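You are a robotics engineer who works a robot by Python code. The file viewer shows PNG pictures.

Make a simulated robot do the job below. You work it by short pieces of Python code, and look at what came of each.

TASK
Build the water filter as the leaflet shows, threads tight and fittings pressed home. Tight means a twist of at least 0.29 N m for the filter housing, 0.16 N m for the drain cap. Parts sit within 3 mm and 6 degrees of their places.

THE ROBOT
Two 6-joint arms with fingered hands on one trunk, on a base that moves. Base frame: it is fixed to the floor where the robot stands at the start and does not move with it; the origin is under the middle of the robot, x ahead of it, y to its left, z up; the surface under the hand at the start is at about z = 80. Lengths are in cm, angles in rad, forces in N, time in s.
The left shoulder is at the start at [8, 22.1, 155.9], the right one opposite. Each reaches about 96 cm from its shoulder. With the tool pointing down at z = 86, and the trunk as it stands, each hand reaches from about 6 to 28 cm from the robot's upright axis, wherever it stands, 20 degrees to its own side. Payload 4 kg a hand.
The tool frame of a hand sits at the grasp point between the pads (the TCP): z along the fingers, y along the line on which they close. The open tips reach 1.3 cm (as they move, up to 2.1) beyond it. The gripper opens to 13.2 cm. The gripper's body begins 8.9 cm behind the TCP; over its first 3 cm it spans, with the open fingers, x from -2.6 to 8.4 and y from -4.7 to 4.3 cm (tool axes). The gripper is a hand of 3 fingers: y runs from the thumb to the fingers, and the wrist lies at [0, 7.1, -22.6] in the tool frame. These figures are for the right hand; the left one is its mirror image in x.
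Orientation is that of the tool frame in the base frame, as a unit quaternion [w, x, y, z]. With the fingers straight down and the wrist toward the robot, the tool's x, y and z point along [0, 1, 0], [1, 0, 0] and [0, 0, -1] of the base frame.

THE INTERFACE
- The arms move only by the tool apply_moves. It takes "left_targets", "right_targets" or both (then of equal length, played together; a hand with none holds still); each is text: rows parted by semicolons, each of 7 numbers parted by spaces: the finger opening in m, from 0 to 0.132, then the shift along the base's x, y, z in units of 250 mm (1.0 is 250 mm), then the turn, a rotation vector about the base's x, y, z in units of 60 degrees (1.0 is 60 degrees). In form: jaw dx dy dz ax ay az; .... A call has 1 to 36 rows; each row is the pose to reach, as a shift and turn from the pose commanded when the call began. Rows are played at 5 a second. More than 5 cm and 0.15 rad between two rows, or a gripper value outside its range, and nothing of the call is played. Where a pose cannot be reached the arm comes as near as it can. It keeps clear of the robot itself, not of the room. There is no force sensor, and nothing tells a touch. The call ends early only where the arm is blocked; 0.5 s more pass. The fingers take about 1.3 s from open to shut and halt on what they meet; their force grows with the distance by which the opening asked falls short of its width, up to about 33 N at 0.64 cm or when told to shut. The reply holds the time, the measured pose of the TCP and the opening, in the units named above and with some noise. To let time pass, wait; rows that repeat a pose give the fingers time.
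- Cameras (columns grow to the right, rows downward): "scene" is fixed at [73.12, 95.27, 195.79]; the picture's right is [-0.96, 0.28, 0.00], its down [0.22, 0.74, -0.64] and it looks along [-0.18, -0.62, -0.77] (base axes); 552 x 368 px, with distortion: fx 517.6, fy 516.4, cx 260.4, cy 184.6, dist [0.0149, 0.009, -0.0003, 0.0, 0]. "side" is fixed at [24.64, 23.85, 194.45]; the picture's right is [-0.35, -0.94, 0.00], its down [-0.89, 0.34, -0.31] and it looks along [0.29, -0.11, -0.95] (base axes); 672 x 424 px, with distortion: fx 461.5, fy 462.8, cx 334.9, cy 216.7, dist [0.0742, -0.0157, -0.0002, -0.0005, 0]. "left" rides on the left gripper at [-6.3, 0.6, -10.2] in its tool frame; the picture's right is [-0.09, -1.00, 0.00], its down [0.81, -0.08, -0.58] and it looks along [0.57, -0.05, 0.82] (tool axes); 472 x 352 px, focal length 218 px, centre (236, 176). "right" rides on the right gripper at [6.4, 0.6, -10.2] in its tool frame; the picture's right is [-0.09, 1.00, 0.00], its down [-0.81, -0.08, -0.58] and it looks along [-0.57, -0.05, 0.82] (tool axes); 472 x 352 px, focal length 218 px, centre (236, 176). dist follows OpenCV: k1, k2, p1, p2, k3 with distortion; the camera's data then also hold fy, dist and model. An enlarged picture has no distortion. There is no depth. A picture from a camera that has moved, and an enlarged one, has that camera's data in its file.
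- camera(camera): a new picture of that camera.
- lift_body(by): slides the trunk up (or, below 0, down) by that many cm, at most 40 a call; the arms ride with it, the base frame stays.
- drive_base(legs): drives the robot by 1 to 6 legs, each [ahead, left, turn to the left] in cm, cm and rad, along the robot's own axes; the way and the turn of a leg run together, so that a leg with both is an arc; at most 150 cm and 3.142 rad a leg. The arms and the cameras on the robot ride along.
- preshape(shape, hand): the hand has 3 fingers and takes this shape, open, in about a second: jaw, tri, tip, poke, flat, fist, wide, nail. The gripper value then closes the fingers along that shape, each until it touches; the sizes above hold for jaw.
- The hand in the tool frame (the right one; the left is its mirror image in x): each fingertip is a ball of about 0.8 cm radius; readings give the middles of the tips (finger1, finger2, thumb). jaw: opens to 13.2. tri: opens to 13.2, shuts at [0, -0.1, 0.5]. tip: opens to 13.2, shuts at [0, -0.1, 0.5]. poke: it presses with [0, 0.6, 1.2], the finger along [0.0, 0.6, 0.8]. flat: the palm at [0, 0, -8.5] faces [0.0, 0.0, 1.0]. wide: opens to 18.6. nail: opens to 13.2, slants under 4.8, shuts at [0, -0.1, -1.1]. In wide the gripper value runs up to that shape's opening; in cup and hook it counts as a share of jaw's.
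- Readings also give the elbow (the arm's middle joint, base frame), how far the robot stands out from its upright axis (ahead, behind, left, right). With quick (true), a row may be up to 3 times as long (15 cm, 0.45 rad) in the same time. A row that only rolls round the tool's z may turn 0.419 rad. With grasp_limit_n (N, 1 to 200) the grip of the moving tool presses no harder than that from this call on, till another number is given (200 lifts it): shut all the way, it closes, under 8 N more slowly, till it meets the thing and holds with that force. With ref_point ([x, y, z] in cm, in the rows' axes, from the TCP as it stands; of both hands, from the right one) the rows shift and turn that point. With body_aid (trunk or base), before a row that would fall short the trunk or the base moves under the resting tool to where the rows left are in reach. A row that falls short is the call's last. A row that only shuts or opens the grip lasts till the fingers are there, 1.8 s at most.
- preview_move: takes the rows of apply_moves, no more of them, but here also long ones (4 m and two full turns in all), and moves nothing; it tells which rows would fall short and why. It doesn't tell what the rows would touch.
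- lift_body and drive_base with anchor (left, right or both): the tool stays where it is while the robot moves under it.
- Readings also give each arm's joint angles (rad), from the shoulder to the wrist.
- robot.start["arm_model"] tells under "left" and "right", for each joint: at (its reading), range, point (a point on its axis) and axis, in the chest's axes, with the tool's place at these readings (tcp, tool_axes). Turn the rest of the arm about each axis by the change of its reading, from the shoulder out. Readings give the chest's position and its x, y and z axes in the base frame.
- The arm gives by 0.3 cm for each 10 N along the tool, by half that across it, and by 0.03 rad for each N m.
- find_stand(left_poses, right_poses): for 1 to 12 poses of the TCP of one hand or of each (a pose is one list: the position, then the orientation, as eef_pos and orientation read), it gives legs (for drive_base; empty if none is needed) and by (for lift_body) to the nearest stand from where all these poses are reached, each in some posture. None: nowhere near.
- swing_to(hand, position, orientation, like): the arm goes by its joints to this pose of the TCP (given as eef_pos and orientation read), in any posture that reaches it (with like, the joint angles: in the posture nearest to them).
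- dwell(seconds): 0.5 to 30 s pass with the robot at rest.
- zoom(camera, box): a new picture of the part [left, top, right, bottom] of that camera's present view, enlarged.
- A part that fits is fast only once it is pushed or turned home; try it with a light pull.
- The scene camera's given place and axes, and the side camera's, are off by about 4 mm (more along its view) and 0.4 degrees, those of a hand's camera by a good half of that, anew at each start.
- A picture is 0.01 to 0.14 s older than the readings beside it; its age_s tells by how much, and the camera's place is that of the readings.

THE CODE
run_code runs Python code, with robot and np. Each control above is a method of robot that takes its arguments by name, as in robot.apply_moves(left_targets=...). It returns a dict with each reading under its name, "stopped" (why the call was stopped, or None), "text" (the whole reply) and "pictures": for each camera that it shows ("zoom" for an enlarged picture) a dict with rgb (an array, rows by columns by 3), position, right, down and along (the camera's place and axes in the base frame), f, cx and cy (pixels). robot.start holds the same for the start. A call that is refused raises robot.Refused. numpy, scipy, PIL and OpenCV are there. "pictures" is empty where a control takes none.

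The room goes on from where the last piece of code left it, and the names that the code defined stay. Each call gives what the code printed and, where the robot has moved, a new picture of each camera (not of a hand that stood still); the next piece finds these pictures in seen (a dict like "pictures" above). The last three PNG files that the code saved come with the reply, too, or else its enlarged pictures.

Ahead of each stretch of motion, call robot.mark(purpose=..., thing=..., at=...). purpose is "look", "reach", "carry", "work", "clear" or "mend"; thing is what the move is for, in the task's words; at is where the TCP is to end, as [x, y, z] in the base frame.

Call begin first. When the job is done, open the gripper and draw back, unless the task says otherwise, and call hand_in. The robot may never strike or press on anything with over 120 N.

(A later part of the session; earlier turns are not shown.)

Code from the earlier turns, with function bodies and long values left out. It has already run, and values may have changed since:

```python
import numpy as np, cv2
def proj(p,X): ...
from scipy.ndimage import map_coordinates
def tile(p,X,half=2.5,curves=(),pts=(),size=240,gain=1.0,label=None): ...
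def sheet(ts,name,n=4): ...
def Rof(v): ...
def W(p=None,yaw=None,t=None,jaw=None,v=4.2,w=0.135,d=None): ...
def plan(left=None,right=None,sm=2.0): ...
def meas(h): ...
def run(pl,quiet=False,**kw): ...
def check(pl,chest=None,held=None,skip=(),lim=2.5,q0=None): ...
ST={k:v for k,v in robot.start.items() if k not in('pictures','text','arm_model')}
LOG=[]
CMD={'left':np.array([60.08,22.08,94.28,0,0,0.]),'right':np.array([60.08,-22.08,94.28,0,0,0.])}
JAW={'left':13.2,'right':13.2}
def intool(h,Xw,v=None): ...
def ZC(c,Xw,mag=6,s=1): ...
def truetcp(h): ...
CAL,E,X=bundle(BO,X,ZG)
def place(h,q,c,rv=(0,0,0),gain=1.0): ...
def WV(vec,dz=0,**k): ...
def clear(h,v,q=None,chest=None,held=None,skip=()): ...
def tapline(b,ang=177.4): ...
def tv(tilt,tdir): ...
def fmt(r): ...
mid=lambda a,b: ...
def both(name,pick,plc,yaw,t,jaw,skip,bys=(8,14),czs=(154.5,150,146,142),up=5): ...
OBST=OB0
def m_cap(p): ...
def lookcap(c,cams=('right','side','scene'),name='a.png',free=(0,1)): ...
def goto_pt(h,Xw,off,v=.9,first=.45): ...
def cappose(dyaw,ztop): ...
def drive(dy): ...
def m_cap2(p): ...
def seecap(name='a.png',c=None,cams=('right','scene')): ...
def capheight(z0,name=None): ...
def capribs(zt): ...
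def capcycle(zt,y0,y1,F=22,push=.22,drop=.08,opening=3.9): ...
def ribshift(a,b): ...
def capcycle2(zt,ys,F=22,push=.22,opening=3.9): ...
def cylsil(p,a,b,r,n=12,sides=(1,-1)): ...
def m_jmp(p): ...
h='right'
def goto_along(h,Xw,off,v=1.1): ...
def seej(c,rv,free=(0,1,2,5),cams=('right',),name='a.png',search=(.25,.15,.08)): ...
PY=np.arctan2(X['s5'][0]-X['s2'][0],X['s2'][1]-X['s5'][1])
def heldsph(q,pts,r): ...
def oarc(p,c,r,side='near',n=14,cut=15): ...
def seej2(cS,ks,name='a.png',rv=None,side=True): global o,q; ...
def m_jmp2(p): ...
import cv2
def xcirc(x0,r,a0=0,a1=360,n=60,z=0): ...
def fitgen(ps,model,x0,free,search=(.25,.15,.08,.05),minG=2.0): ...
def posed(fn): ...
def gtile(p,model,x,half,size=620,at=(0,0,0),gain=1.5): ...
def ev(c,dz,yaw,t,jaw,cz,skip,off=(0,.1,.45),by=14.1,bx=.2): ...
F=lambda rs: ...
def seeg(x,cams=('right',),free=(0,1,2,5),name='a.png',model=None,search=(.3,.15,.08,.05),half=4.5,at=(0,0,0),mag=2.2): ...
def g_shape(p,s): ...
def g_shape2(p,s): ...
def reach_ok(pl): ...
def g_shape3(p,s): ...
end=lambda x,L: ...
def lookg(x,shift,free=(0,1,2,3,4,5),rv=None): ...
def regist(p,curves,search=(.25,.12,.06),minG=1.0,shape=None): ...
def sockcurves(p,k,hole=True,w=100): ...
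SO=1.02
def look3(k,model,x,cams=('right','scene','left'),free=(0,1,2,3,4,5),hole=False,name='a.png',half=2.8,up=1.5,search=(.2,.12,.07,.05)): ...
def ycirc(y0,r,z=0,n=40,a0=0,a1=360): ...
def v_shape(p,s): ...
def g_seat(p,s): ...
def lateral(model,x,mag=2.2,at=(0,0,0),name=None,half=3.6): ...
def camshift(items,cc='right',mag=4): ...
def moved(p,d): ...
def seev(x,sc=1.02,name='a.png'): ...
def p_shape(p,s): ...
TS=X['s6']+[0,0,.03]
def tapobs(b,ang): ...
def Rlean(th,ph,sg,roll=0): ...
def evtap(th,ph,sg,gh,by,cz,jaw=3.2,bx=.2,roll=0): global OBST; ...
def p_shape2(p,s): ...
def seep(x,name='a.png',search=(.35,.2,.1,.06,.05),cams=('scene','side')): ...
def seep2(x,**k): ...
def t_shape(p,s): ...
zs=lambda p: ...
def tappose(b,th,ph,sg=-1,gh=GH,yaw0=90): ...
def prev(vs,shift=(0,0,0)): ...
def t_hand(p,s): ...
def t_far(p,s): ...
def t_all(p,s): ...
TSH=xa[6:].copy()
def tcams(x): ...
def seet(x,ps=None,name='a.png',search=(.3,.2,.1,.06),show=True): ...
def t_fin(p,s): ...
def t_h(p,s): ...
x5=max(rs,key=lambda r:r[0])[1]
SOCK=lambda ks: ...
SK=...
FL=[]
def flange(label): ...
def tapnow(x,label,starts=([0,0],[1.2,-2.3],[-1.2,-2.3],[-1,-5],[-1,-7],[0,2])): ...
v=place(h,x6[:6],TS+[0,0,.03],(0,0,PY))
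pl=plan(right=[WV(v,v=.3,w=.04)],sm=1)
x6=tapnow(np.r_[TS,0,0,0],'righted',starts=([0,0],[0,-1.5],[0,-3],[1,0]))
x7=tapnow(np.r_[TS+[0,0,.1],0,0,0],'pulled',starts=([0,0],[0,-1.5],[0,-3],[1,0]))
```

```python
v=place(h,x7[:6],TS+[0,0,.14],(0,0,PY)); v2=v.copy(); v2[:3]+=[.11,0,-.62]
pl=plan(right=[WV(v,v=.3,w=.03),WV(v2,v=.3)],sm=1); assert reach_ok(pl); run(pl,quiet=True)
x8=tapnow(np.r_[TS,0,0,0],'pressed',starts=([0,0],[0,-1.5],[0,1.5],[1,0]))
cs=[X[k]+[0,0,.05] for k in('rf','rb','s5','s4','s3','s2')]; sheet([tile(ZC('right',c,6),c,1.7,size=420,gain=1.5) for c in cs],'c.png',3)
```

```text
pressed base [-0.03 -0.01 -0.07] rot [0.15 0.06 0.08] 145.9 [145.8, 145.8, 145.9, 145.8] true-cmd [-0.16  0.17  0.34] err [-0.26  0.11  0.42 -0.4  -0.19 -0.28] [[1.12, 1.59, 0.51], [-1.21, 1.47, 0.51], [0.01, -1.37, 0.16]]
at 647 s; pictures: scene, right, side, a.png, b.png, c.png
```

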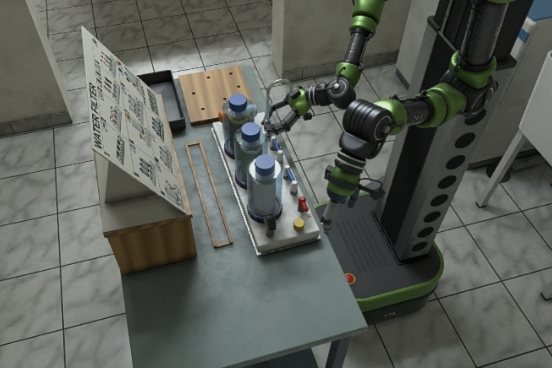

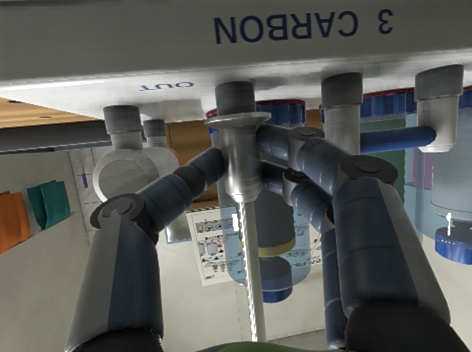

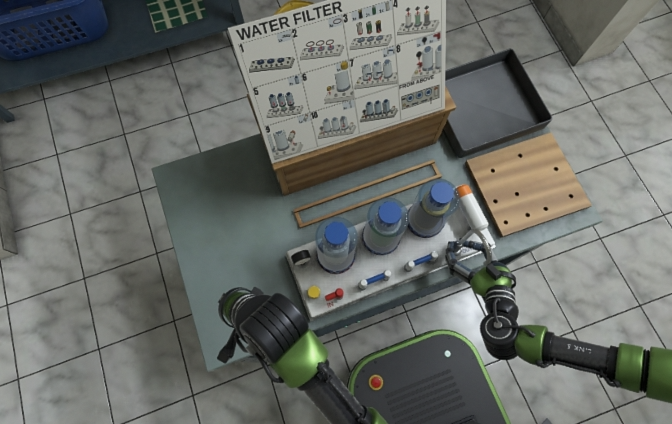

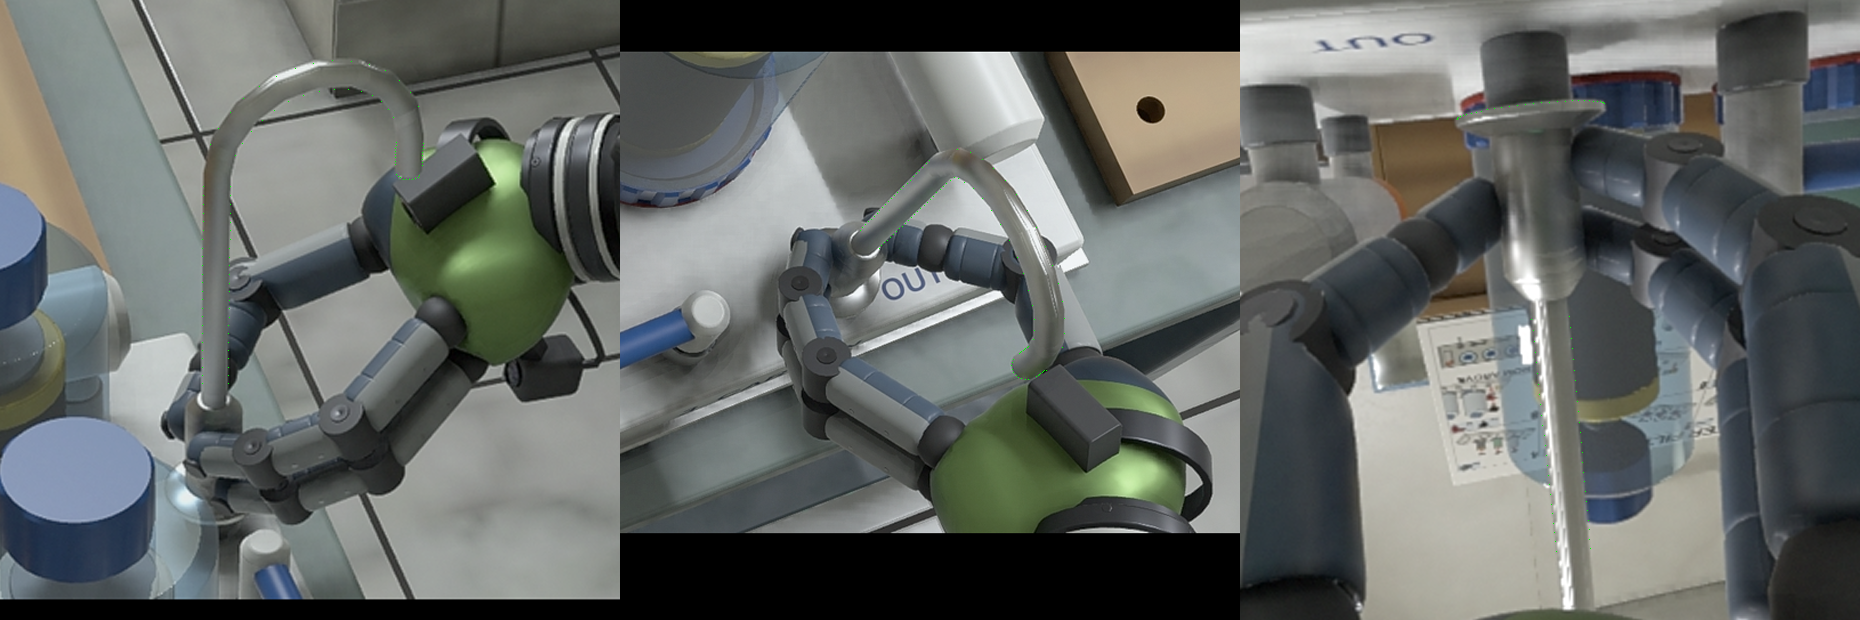

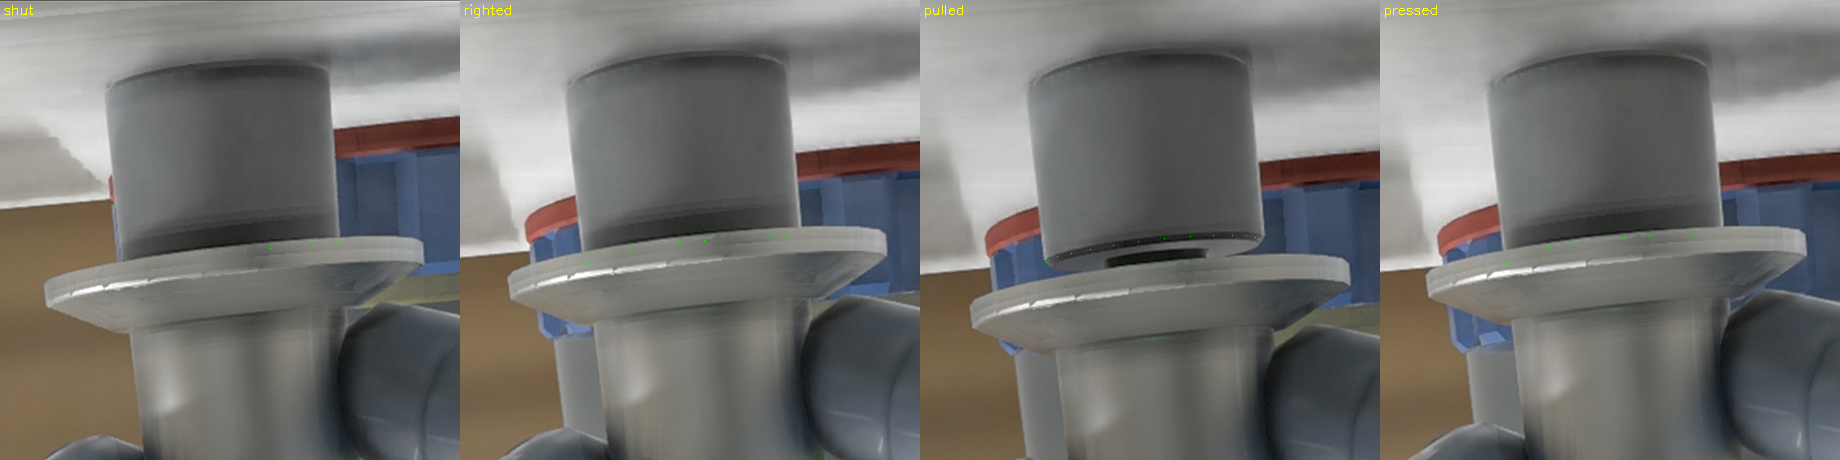

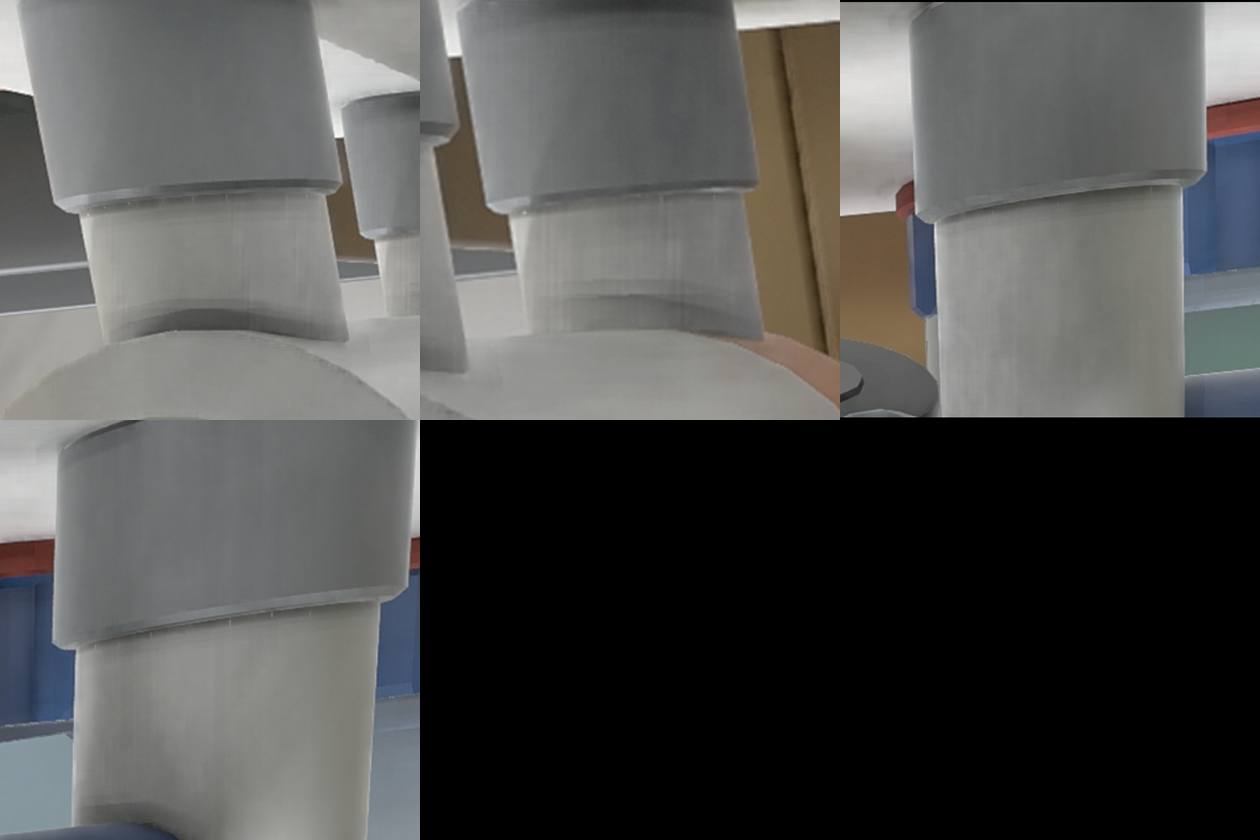

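```python
run(plan(right=[W(d=[-.17,0,.6],v=.35)],sm=1),quiet=True)
x9=tapnow(np.r_[TS,0,0,0],'pull 2',starts=([0,0],[0,-1.5],[0,1.5],[1,0]))
```

```text
pull 2 base [-0.03  0.01 -0.11] rot [0.23 0.03 0.27] 142.8 [142.8, 142.8, 142.8, 142.7] true-cmd [-0.02  0.15 -0.1 ] err [-0.14  0.11 -0.16 -0.29 -0.29  0.23] [[1.12, 1.59, 0.51], [-1.21, 1.47, 0.51], [0.01, -1.37, 0.16]]
at 648 s; pictures: scene, side, a.png, b.png
```

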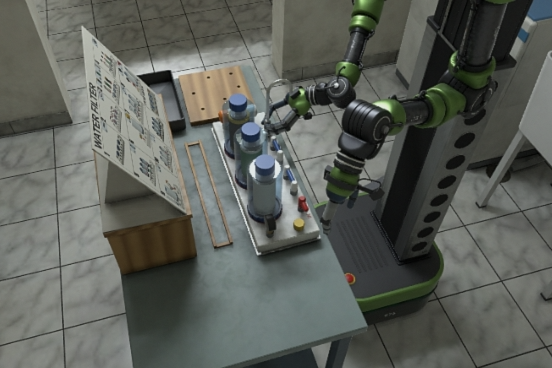

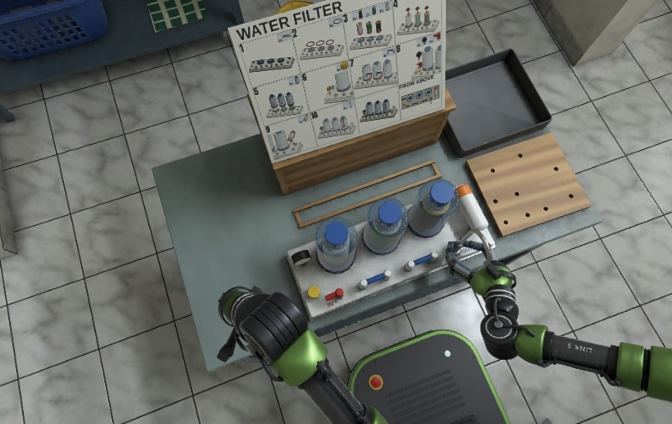

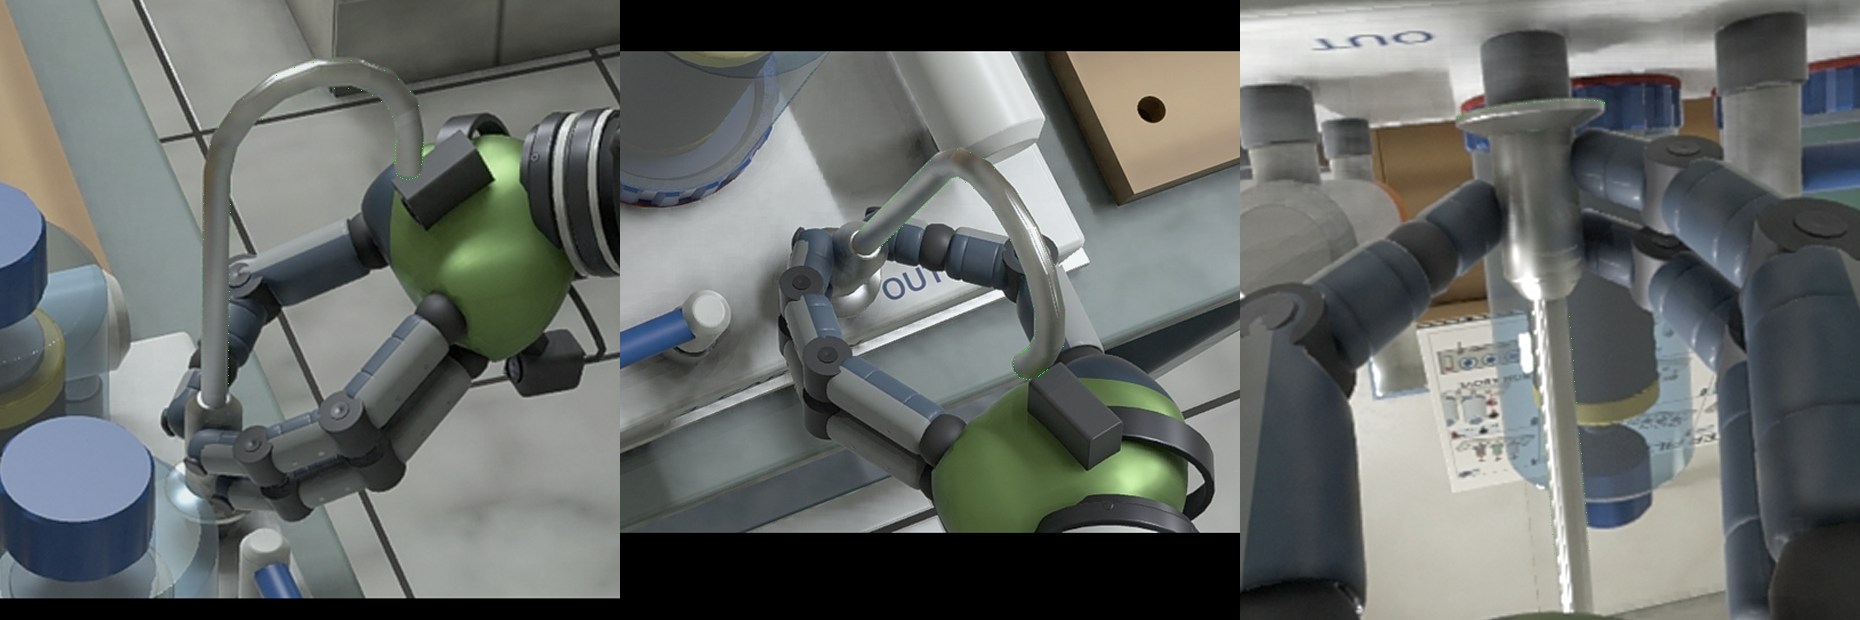

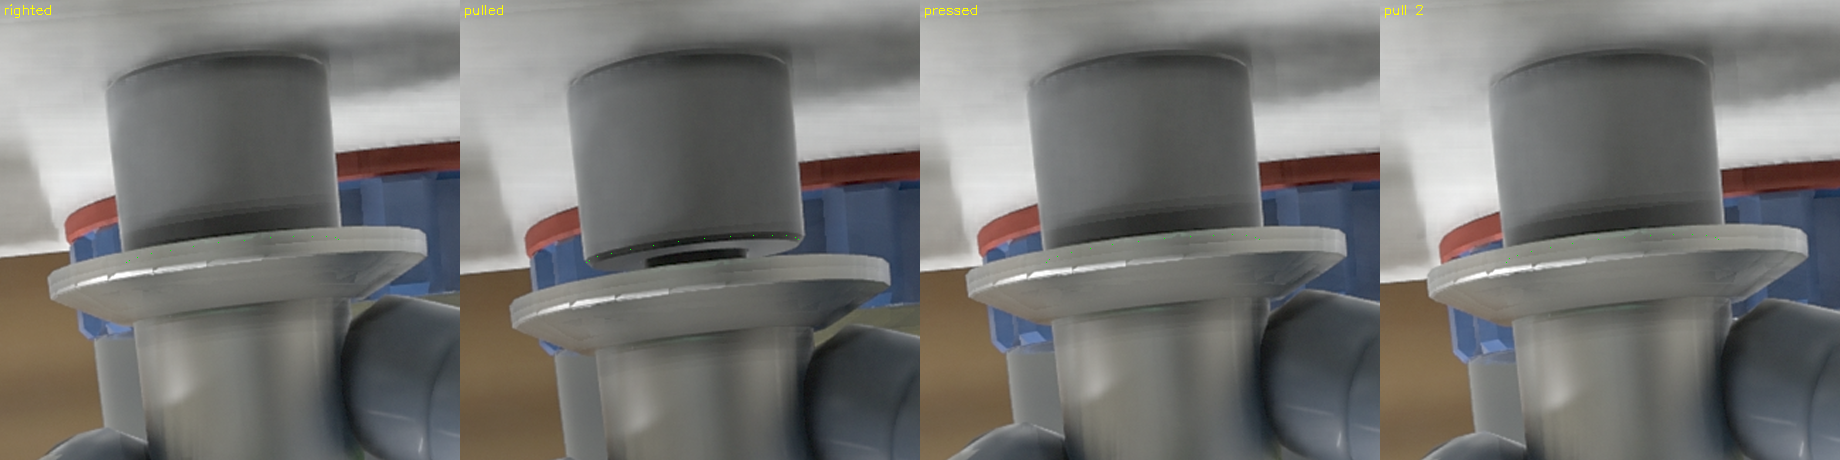

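```python
c0=CMD[h].copy(); c0[:3]+=[.04,0,-.17]
robot.mark(purpose='clear',thing='tap',at=[30,-14.5,89.5])
run({h:np.array([np.r_[c0,0],np.r_[c0,3.6]])},quiet=True)
x9=tapnow(np.r_[TS,0,0,0],'let go',starts=([0,0],[1.2,-2.3],[0,1.5],[-1,-2]))
OBST['hook']=tapobs(TS,181.1)['hook']
z0=Rof(c0)[:,2]; u=z0.copy(); u[2]*=.35; u/=np.linalg.norm(u)
wps=[W(c0[:3]-u*3.3,v=1.2),W(c0[:3]-u*9.7,v=2.2)]
pl=plan(right=wps); pl[h][-3:,6]=6; check(pl,lim=3); print(reach_ok(pl))
for v in pl[h]:
    c=clear(h,v)[0]; print(np.round(v,1),np.round(intool(h,TS+[-6.98,-.13,13.4],v+[0,.15,.1,0,0,0,0]),1),{k:round(float(c[k][0]),1) for k in('hook','tap','tapf','J45','P','plate')})
```

```text
let go base [-0.02  0.   -0.11] rot [ 0.54 -1.13  1.65] 141.2 [141.2, 141.2, 101.4, 120.1] true-cmd [-0.05  0.12  0.07] err [-0.06 -0.01  0.09 -0.15 -0.09  0.26] [[1.19, 2.62, 0.54], [-1.17, 2.5, 0.48], [0.05, -2.58, 0.4]]
right rows 8 ikerr 0.00 margin 0.26 (row 7 joint 4) maxdq 0.14 qend [-1.44 -0.53  1.58 -1.03 -1.74  0.36] {'plate': (2.0, 0, 0), 's5': (2.1, 0, 0), 's6': (1.1, 0, 0), 'J45': (1.8, 0, 11), 'P': (1.8, 0, 21), 'tap': (0.3, 1, 10), 'tapf': (0.1, 0, 0), 'hook': (0.9, 1, 10)}
arm-arm 23.1
True
[ 39.6 -13.1  88.2  99.5  11.6 -62.9   3.6] [ -6.7   1.4 -10.8] {'hook': 1.1, 'tap': 0.4, 'tapf': 0.1, 'J45': 1.8, 'P': 1.8, 'plate': 2.0}
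[ 38.8 -13.3  88.3  99.5  11.6 -62.9   3.6] [-6.9  1.4 -9.9] {'hook': 0.9, 'tap': 0.3, 'tapf': 0.4, 'J45': 2.2, 'P': 2.3, 'plate': 2.2}
[ 37.7 -13.5  88.5  99.5  11.6 -62.9   3.6] [-7.2  1.4 -8.8] {'hook': 1.2, 'tap': 0.6, 'tapf': 1.0, 'J45': 2.7, 'P': 3.0, 'plate': 2.4}
[ 36.3 -13.7  88.7  99.5  11.6 -62.9   3.6] [-7.6  1.4 -7.5] {'hook': 2.0, 'tap': 1.5, 'tapf': 2.0, 'J45': 3.5, 'P': 4.0, 'plate': 2.7}
[ 34.4 -14.1  89.1  99.5  11.6 -62.9   3.6] [-8.2  1.4 -5.6] {'hook': 3.6, 'tap': 3.1, 'tapf': 3.7, 'J45': 5.0, 'P': 5.5, 'plate': 3.9}
[ 32.4 -14.4  89.4  99.5  11.6 -62.9   6. ] [-8.8  1.4 -3.6] {'hook': 6.0, 'tap': 5.4, 'tapf': 6.0, 'J45': 6.4, 'P': 6.9, 'plate': 5.2}
[ 30.8 -14.7  89.7  99.5  11.6 -62.9   6. ] [-9.2  1.4 -2. ] {'hook': 7.2, 'tap': 6.9, 'tapf': 7.5, 'J45': 8.0, 'P': 8.5, 'plate': 6.4}
[ 30.4 -14.8  89.8  99.5  11.6 -62.9   6. ] [-9.3  1.4 -1.6] {'hook': 7.3, 'tap': 7.3, 'tapf': 7.8, 'J45': 8.4, 'P': 8.8, 'plate': 6.7}
at 649 s; pictures: scene, right, side, a.png, b.png
```

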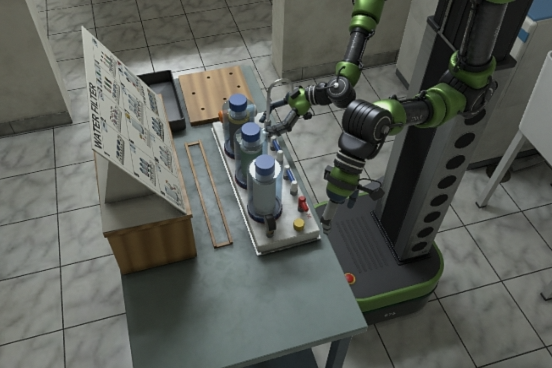

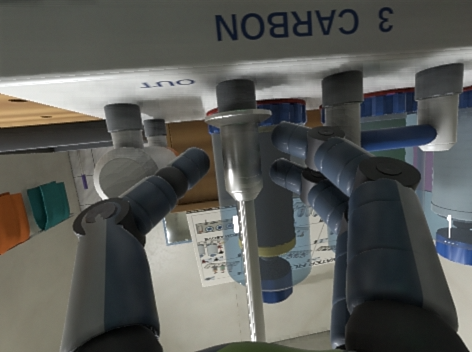

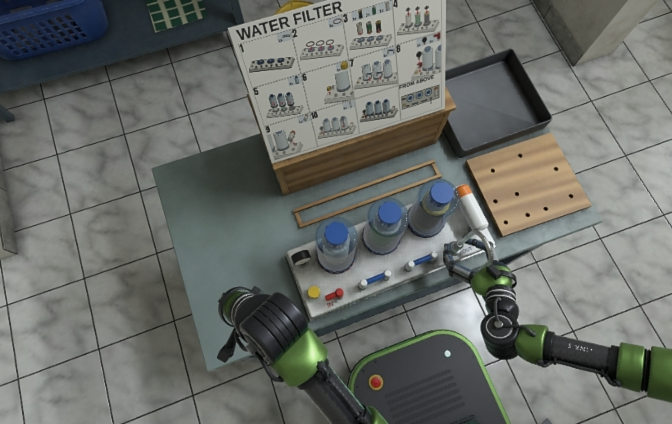

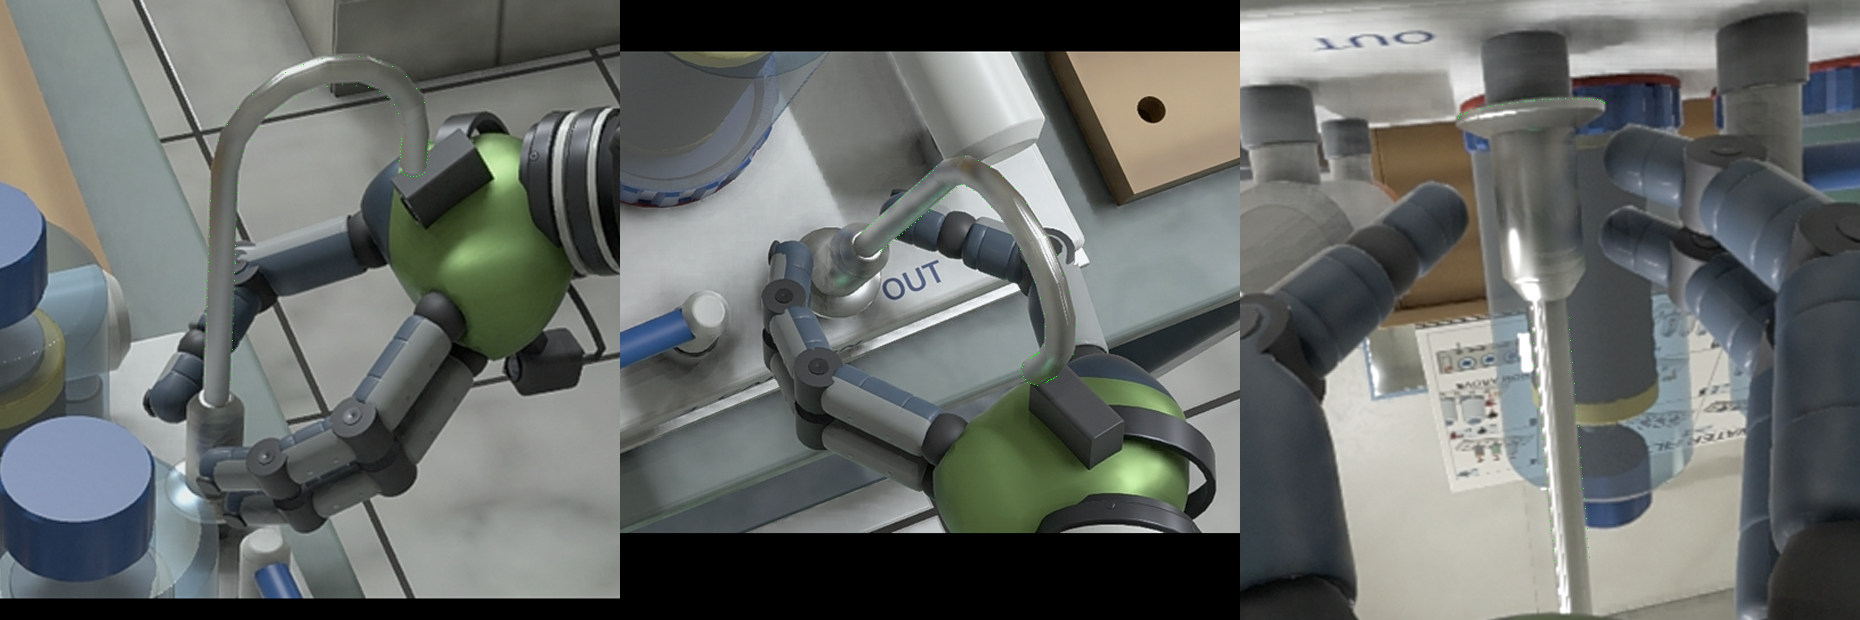

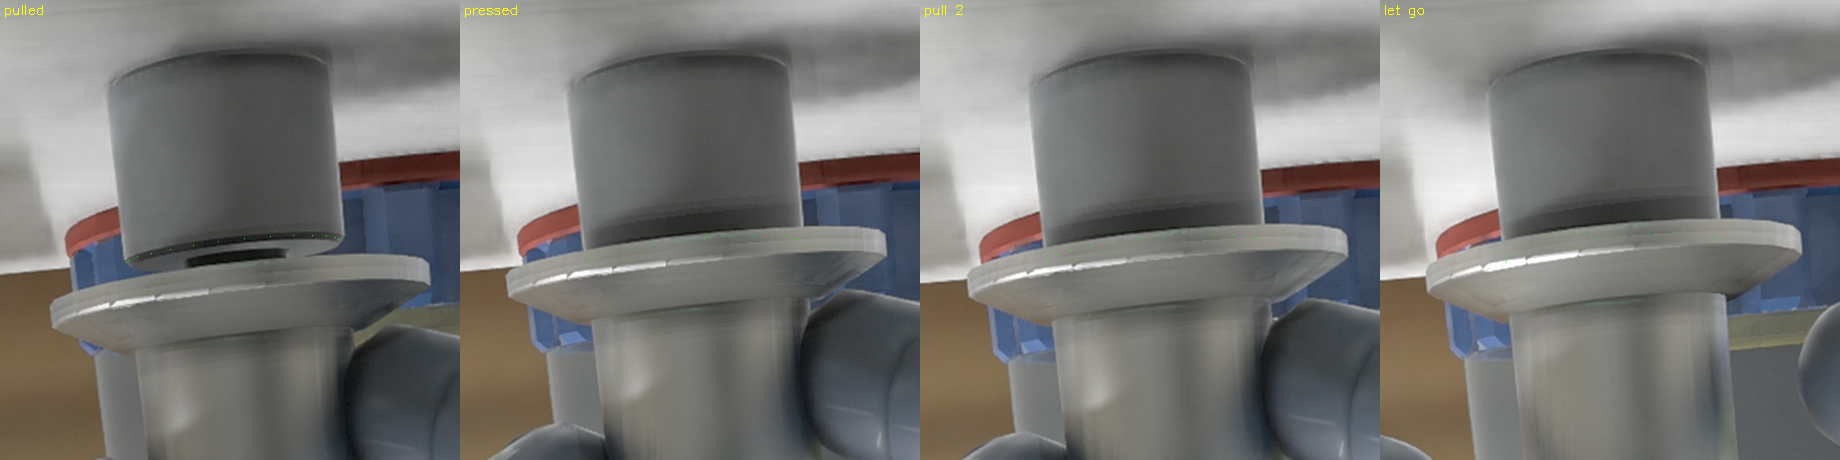

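```python
import inspect
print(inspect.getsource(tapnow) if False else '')
print(CMD, JAW)
x=tapnow(np.r_[TS,0,0,0],'now')
print(x)
```

```text
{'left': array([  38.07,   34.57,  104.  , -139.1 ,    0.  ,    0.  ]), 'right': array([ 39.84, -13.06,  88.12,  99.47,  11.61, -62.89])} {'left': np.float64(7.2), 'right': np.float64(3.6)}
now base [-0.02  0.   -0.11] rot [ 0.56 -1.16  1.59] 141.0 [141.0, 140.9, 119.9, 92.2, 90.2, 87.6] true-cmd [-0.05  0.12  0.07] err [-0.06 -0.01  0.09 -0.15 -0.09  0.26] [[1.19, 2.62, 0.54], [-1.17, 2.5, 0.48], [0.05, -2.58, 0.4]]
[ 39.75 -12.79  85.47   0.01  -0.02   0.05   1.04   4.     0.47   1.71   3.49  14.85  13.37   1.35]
at 649 s; pictures: a.png, b.png
```

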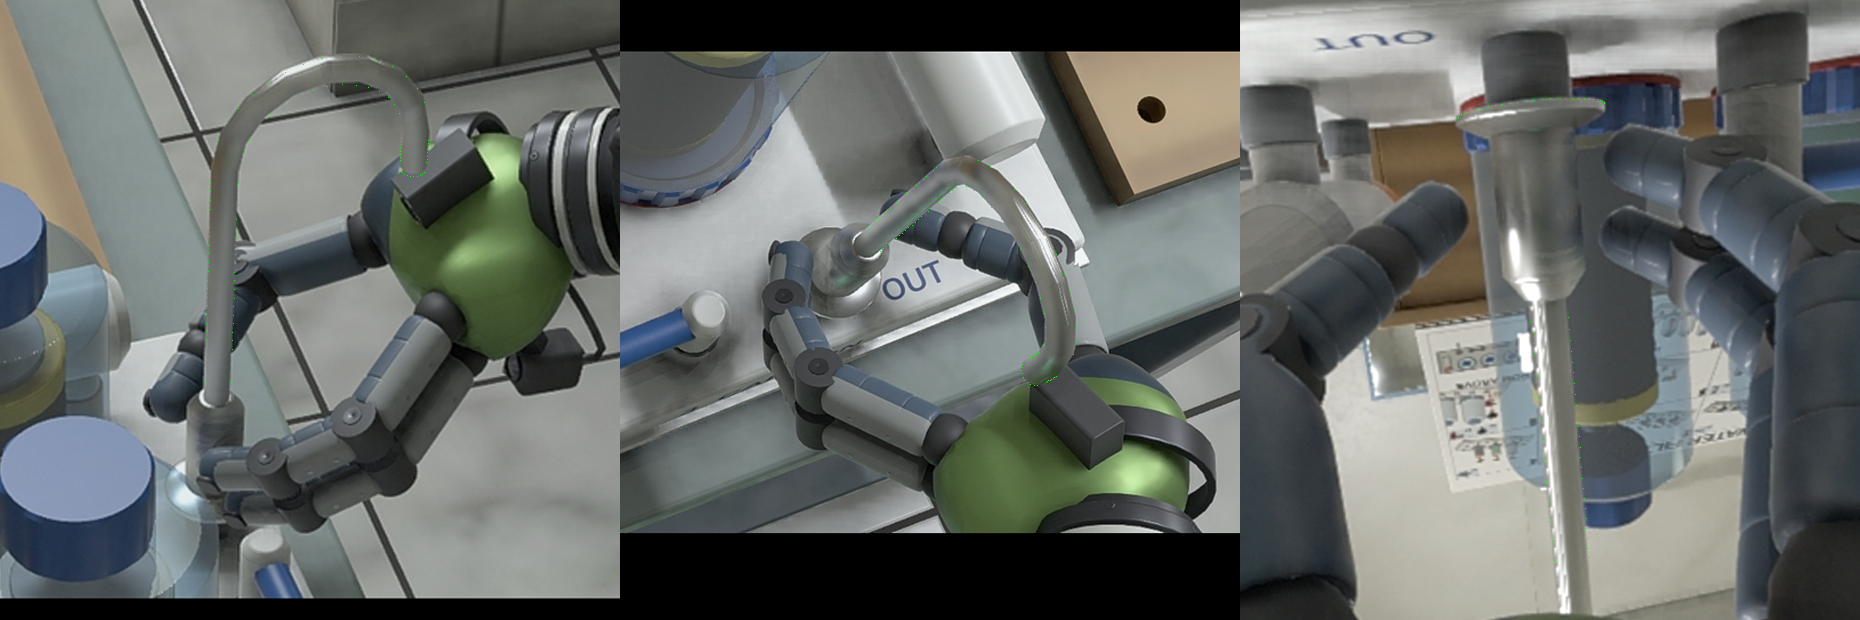

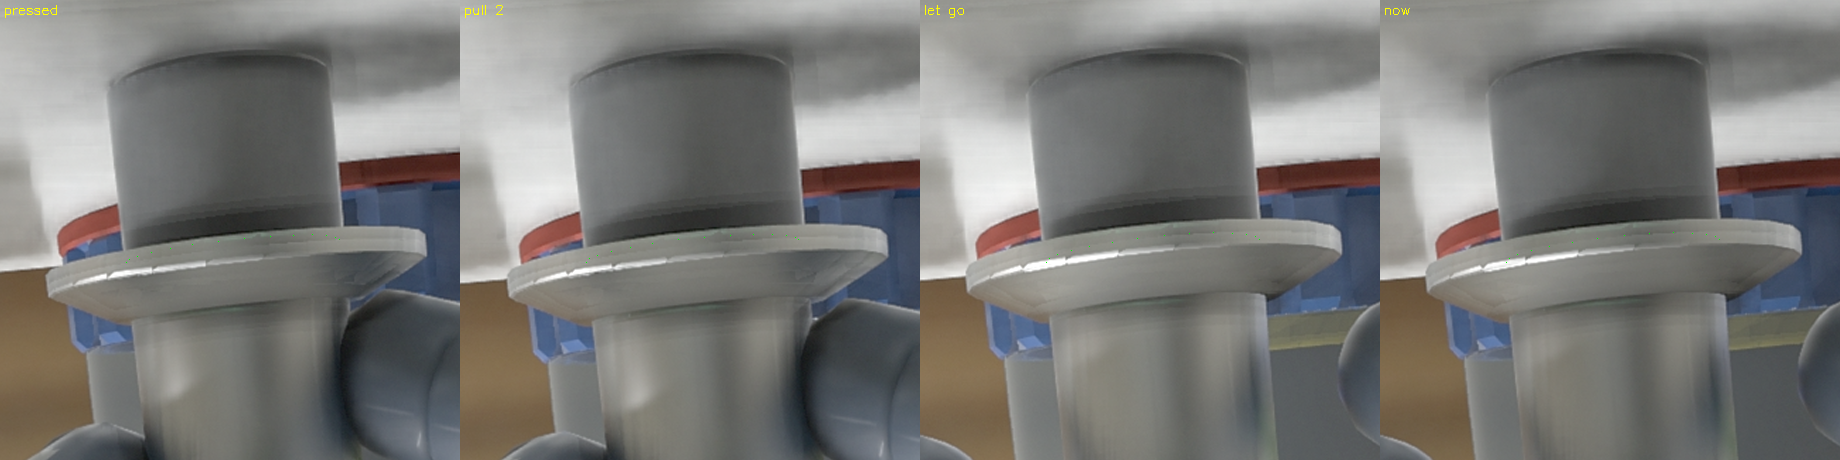

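```python
r=robot.dwell(seconds=2.0)
print(r['text'][:600])
x=tapnow(np.r_[TS,0,0,0],'dwell')
```

```text
clock: 651.0
left_eef_pos: [38.1, 34.66, 103.71]
left_orientation: [0.0, 0.909, -0.417, 0.001]
left_grip_width: 7.24
left_shape: jaw
left_fingertips: [[-1.23, 4.51, 0.51], [1.25, 4.36, 0.44], [0.06, -4.55, 0.3]]
left_joint angles: [0.36, -0.286, 0.0, 2.229, -0.232, -1.281, -2.8]
left_elbow: [1.55, 18.42, 117.43]
right_eef_pos: [39.78, -13.06, 88.21]
right_orientation: [0.525, -0.069, 0.847, 0.053]
right_grip_width: 3.51
right_shape: jaw
right_fingertips: [[1.19, 2.62, 0.54], [-1.17, 2.58, 0.46], [-0.02, -2.69, 0.43]]
right_joint angles: [-0.913, -0.387, 0.0, 1.449, -1.293, -1.326, 0.168]
right
dwell base [-0.03  0.01 -0.11] rot [ 0.81 -1.25  1.47] 142.3 [142.2, 142.3, 117.9, 93.1, 88.6, 87.6] true-cmd [-0.04  0.12  0.06] err [-0.06 -0.01  0.09 -0.15 -0.09  0.26] [[1.19, 2.62, 0.54], [-1.17, 2.5, 0.48], [0.05, -2.58, 0.4]]
at 651 s; pictures: scene, side, a.png, b.png
```

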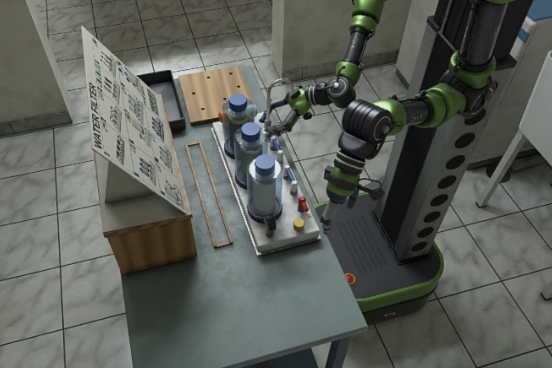

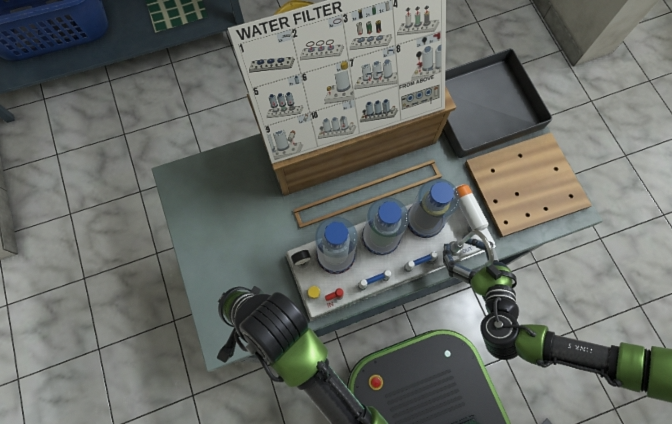

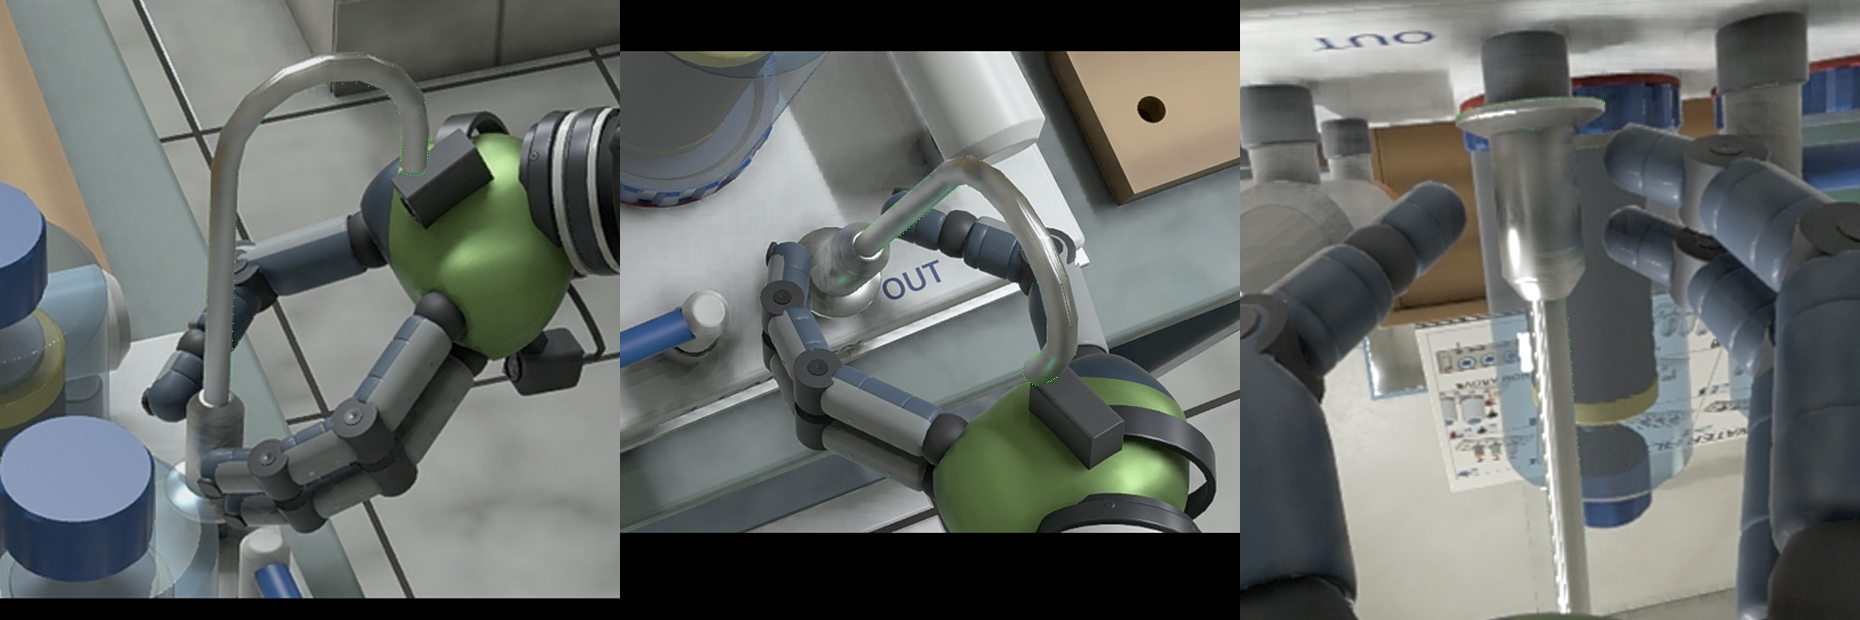

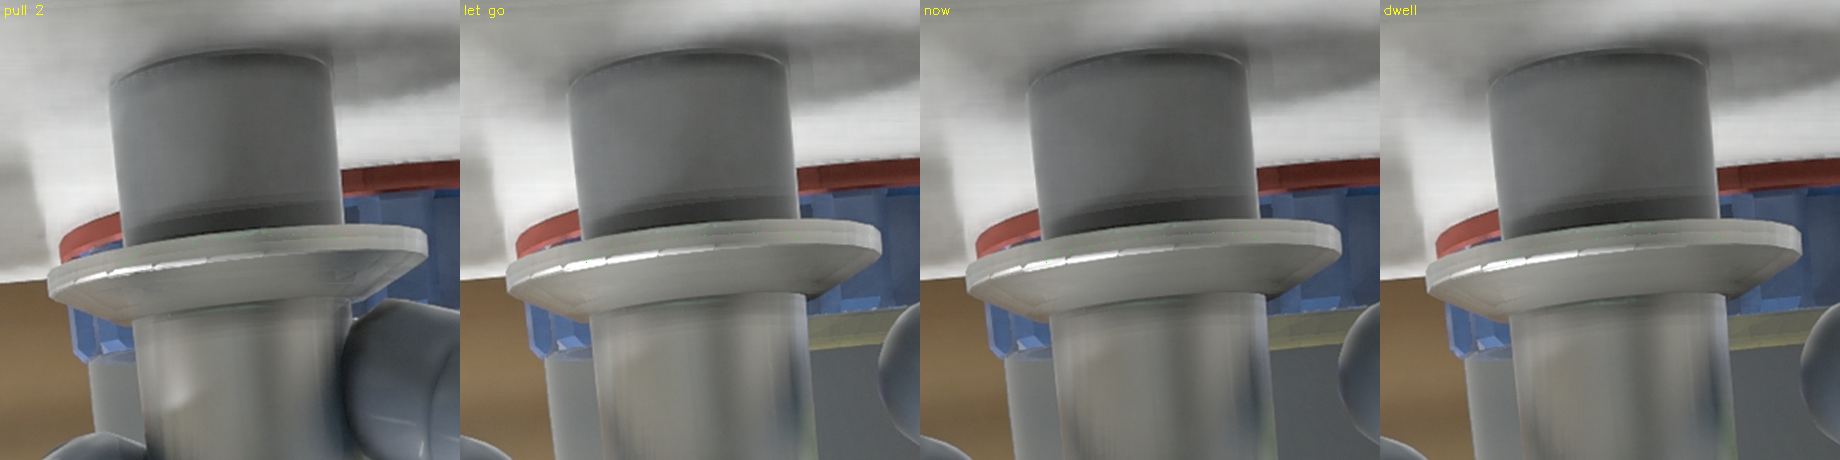

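```python
import inspect
import re
for e in LOG[-22:]:
    d=dict((l.split(':')[0],':'.join(l.split(':')[1:]).strip()) for l in e.split('\n') if ':' in l)
    print(d['clock'],d['right_eef_pos'],d['right_orientation'],d['right_grip_width'],d['right_fingertips'])
print(LOG[-1])
from PIL import Image
im=np.vstack([np.hstack([a[::1,::1] for a in FL[:5]]),np.hstack([a for a in FL[5:10]])])
Image.fromarray(im.astype(np.uint8)).resize((1840,736)).save('c.png')
```

```text
614.2 [47.09, -19.68, 88.79] [0.096, 0.006, 0.979, 0.179] 4.36 [[1.11, 2.84, 0.51], [-1.23, 2.97, 0.51], [0.01, -2.99, 0.28]]
616.2 [42.53, -24.54, 94.41] [0.187, 0.008, 0.977, 0.104] 3.38 [[1.11, 2.5, 0.41], [-1.19, 2.45, 0.54], [-0.02, -2.59, 0.45]]
618.2 [42.57, -40.13, 94.54] [0.187, 0.009, 0.977, 0.105] 3.42 [[1.11, 2.5, 0.41], [-1.19, 2.45, 0.54], [-0.02, -2.59, 0.45]]
620.9 [52.63, -40.64, 87.61] [0.483, 0.011, 0.875, -0.004] 3.42 [[1.11, 2.5, 0.41], [-1.19, 2.45, 0.54], [-0.02, -2.59, 0.45]]
622.9 [56.96, -40.86, 84.77] [0.485, 0.011, 0.875, -0.005] 3.42 [[1.11, 2.5, 0.41], [-1.19, 2.45, 0.54], [-0.02, -2.59, 0.45]]
624.4 [56.96, -40.98, 84.69] [0.484, 0.012, 0.875, -0.005] 1.65 [[1.18, 1.68, 0.5], [-1.24, 1.55, 0.43], [-0.03, -1.46, 0.3]]
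628.9 [39.62, -12.84, 90.62] [0.466, -0.027, 0.884, 0.031] 1.66 [[1.18, 1.68, 0.5], [-1.14, 1.36, 0.35], [0.0, -1.37, 0.24]]
630.1 [39.86, -13.16, 90.42] [0.395, -0.017, 0.918, 0.034] 1.64 [[1.16, 1.64, 0.39], [-1.21, 1.34, 0.37], [0.03, -1.35, 0.29]]
631.5 [39.97, -13.01, 89.08] [0.399, -0.008, 0.916, 0.029] 1.64 [[1.16, 1.64, 0.39], [-1.21, 1.34, 0.37], [0.03, -1.35, 0.29]]
632.7 [39.75, -13.01, 88.2] [0.402, -0.008, 0.915, 0.03] 1.68 [[1.18, 1.5, 0.36], [-1.14, 1.21, 0.39], [0.03, -1.35, 0.29]]
633.6 [39.88, -13.12, 88.27] [0.404, -0.01, 0.914, 0.028] 1.67 [[1.18, 1.5, 0.36], [-1.14, 1.21, 0.39], [0.03, -1.35, 0.29]]
634.2 [39.87, -13.13, 88.31] [0.403, -0.009, 0.915, 0.027] 1.65 [[1.18, 1.5, 0.36], [-1.14, 1.21, 0.39], [0.03, -1.35, 0.29]]
635.5 [39.74, -13.06, 88.23] [0.405, -0.009, 0.914, 0.029] 3.56 [[1.23, 2.49, 0.55], [-1.2, 2.47, 0.5], [-0.04, -2.54, 0.35]]
637.8 [30.0, -13.36, 89.15] [0.439, -0.005, 0.898, 0.028] 5.92 [[1.27, 3.8, 0.51], [-1.23, 3.77, 0.5], [0.03, -3.97, 0.32]]
639.4 [35.38, -13.25, 89.74] [0.57, -0.027, 0.821, 0.019] 3.31 [[1.19, 2.49, 0.51], [-1.21, 2.49, 0.52], [0.0, -2.62, 0.46]]
641.4 [39.42, -12.88, 88.12] [0.57, -0.027, 0.821, 0.019] 3.31 [[1.19, 2.49, 0.51], [-1.21, 2.49, 0.52], [0.0, -2.62, 0.46]]
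643.0 [39.49, -12.85, 88.22] [0.57, -0.027, 0.821, 0.019] 1.72 [[1.12, 1.59, 0.51], [-1.21, 1.47, 0.51], [0.09, -1.41, 0.21]]
644.5 [39.67, -13.03, 88.2] [0.539, -0.061, 0.838, 0.051] 1.72 [[1.12, 1.59, 0.51], [-1.21, 1.47, 0.51], [0.01, -1.37, 0.16]]
645.3 [39.61, -12.88, 88.54] [0.539, -0.062, 0.838, 0.052] 1.72 [[1.12, 1.59, 0.51], [-1.21, 1.47, 0.51], [0.01, -1.37, 0.16]]
646.6 [39.71, -12.95, 88.11] [0.529, -0.067, 0.845, 0.053] 1.73 [[1.12, 1.59, 0.51], [-1.21, 1.47, 0.51], [0.01, -1.37, 0.16]]
647.7 [39.66, -12.95, 88.13] [0.525, -0.068, 0.847, 0.052] 1.68 [[1.12, 1.59, 0.51], [-1.21, 1.47, 0.51], [0.01, -1.37, 0.16]]
649.0 [39.78, -13.07, 88.21] [0.525, -0.069, 0.847, 0.053] 3.47 [[1.19, 2.62, 0.54], [-1.17, 2.5, 0.48], [0.05, -2.58, 0.4]]
clock: 649.0
left_eef_pos: [38.1, 34.66, 103.71]
left_orientation: [0.0, 0.909, -0.417, 0.001]
left_grip_width: 7.24
left_shape: jaw
left_fingertips: [[-1.23, 4.51, 0.51], [1.25, 4.36, 0.44], [0.06, -4.55, 0.3]]
left_joint angles: [0.36, -0.288, 0.0, 2.229, -0.232, -1.281, -2.8]
left_elbow: [1.55, 18.42, 117.43]
right_eef_pos: [39.78, -13.07, 88.21]
right_orientation: [0.525, -0.069, 0.847, 0.053]
right_grip_width: 3.47
right_shape: jaw
right_fingertips: [[1.19, 2.62, 0.54], [-1.17, 2.5, 0.48], [0.05, -2.58, 0.4]]
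right_joint angles: [-0.913, -0.387, 0.0, 1.449, -1.293, -1.326, 0.168]
right_elbow: [1.41, -31.9, 118.49]
right joints allow a turn about the tool's z of: [4.189, -1.745]
trunk travel left (down, up): [-79.8, 4.2]
robot x, y, heading: [0.24, -1.18, -0.0]
stands out: [44.4, 29.0, 42.9, 38.9]
chest position: [0.13, -1.21, 154.45]
chest axes: [[1.0, -0.0022, -0.0008], [0.0022, 1.0, -0.0001], [0.0008, 0.0001, 1.0]]
at 651 s; pictures: c.png
```

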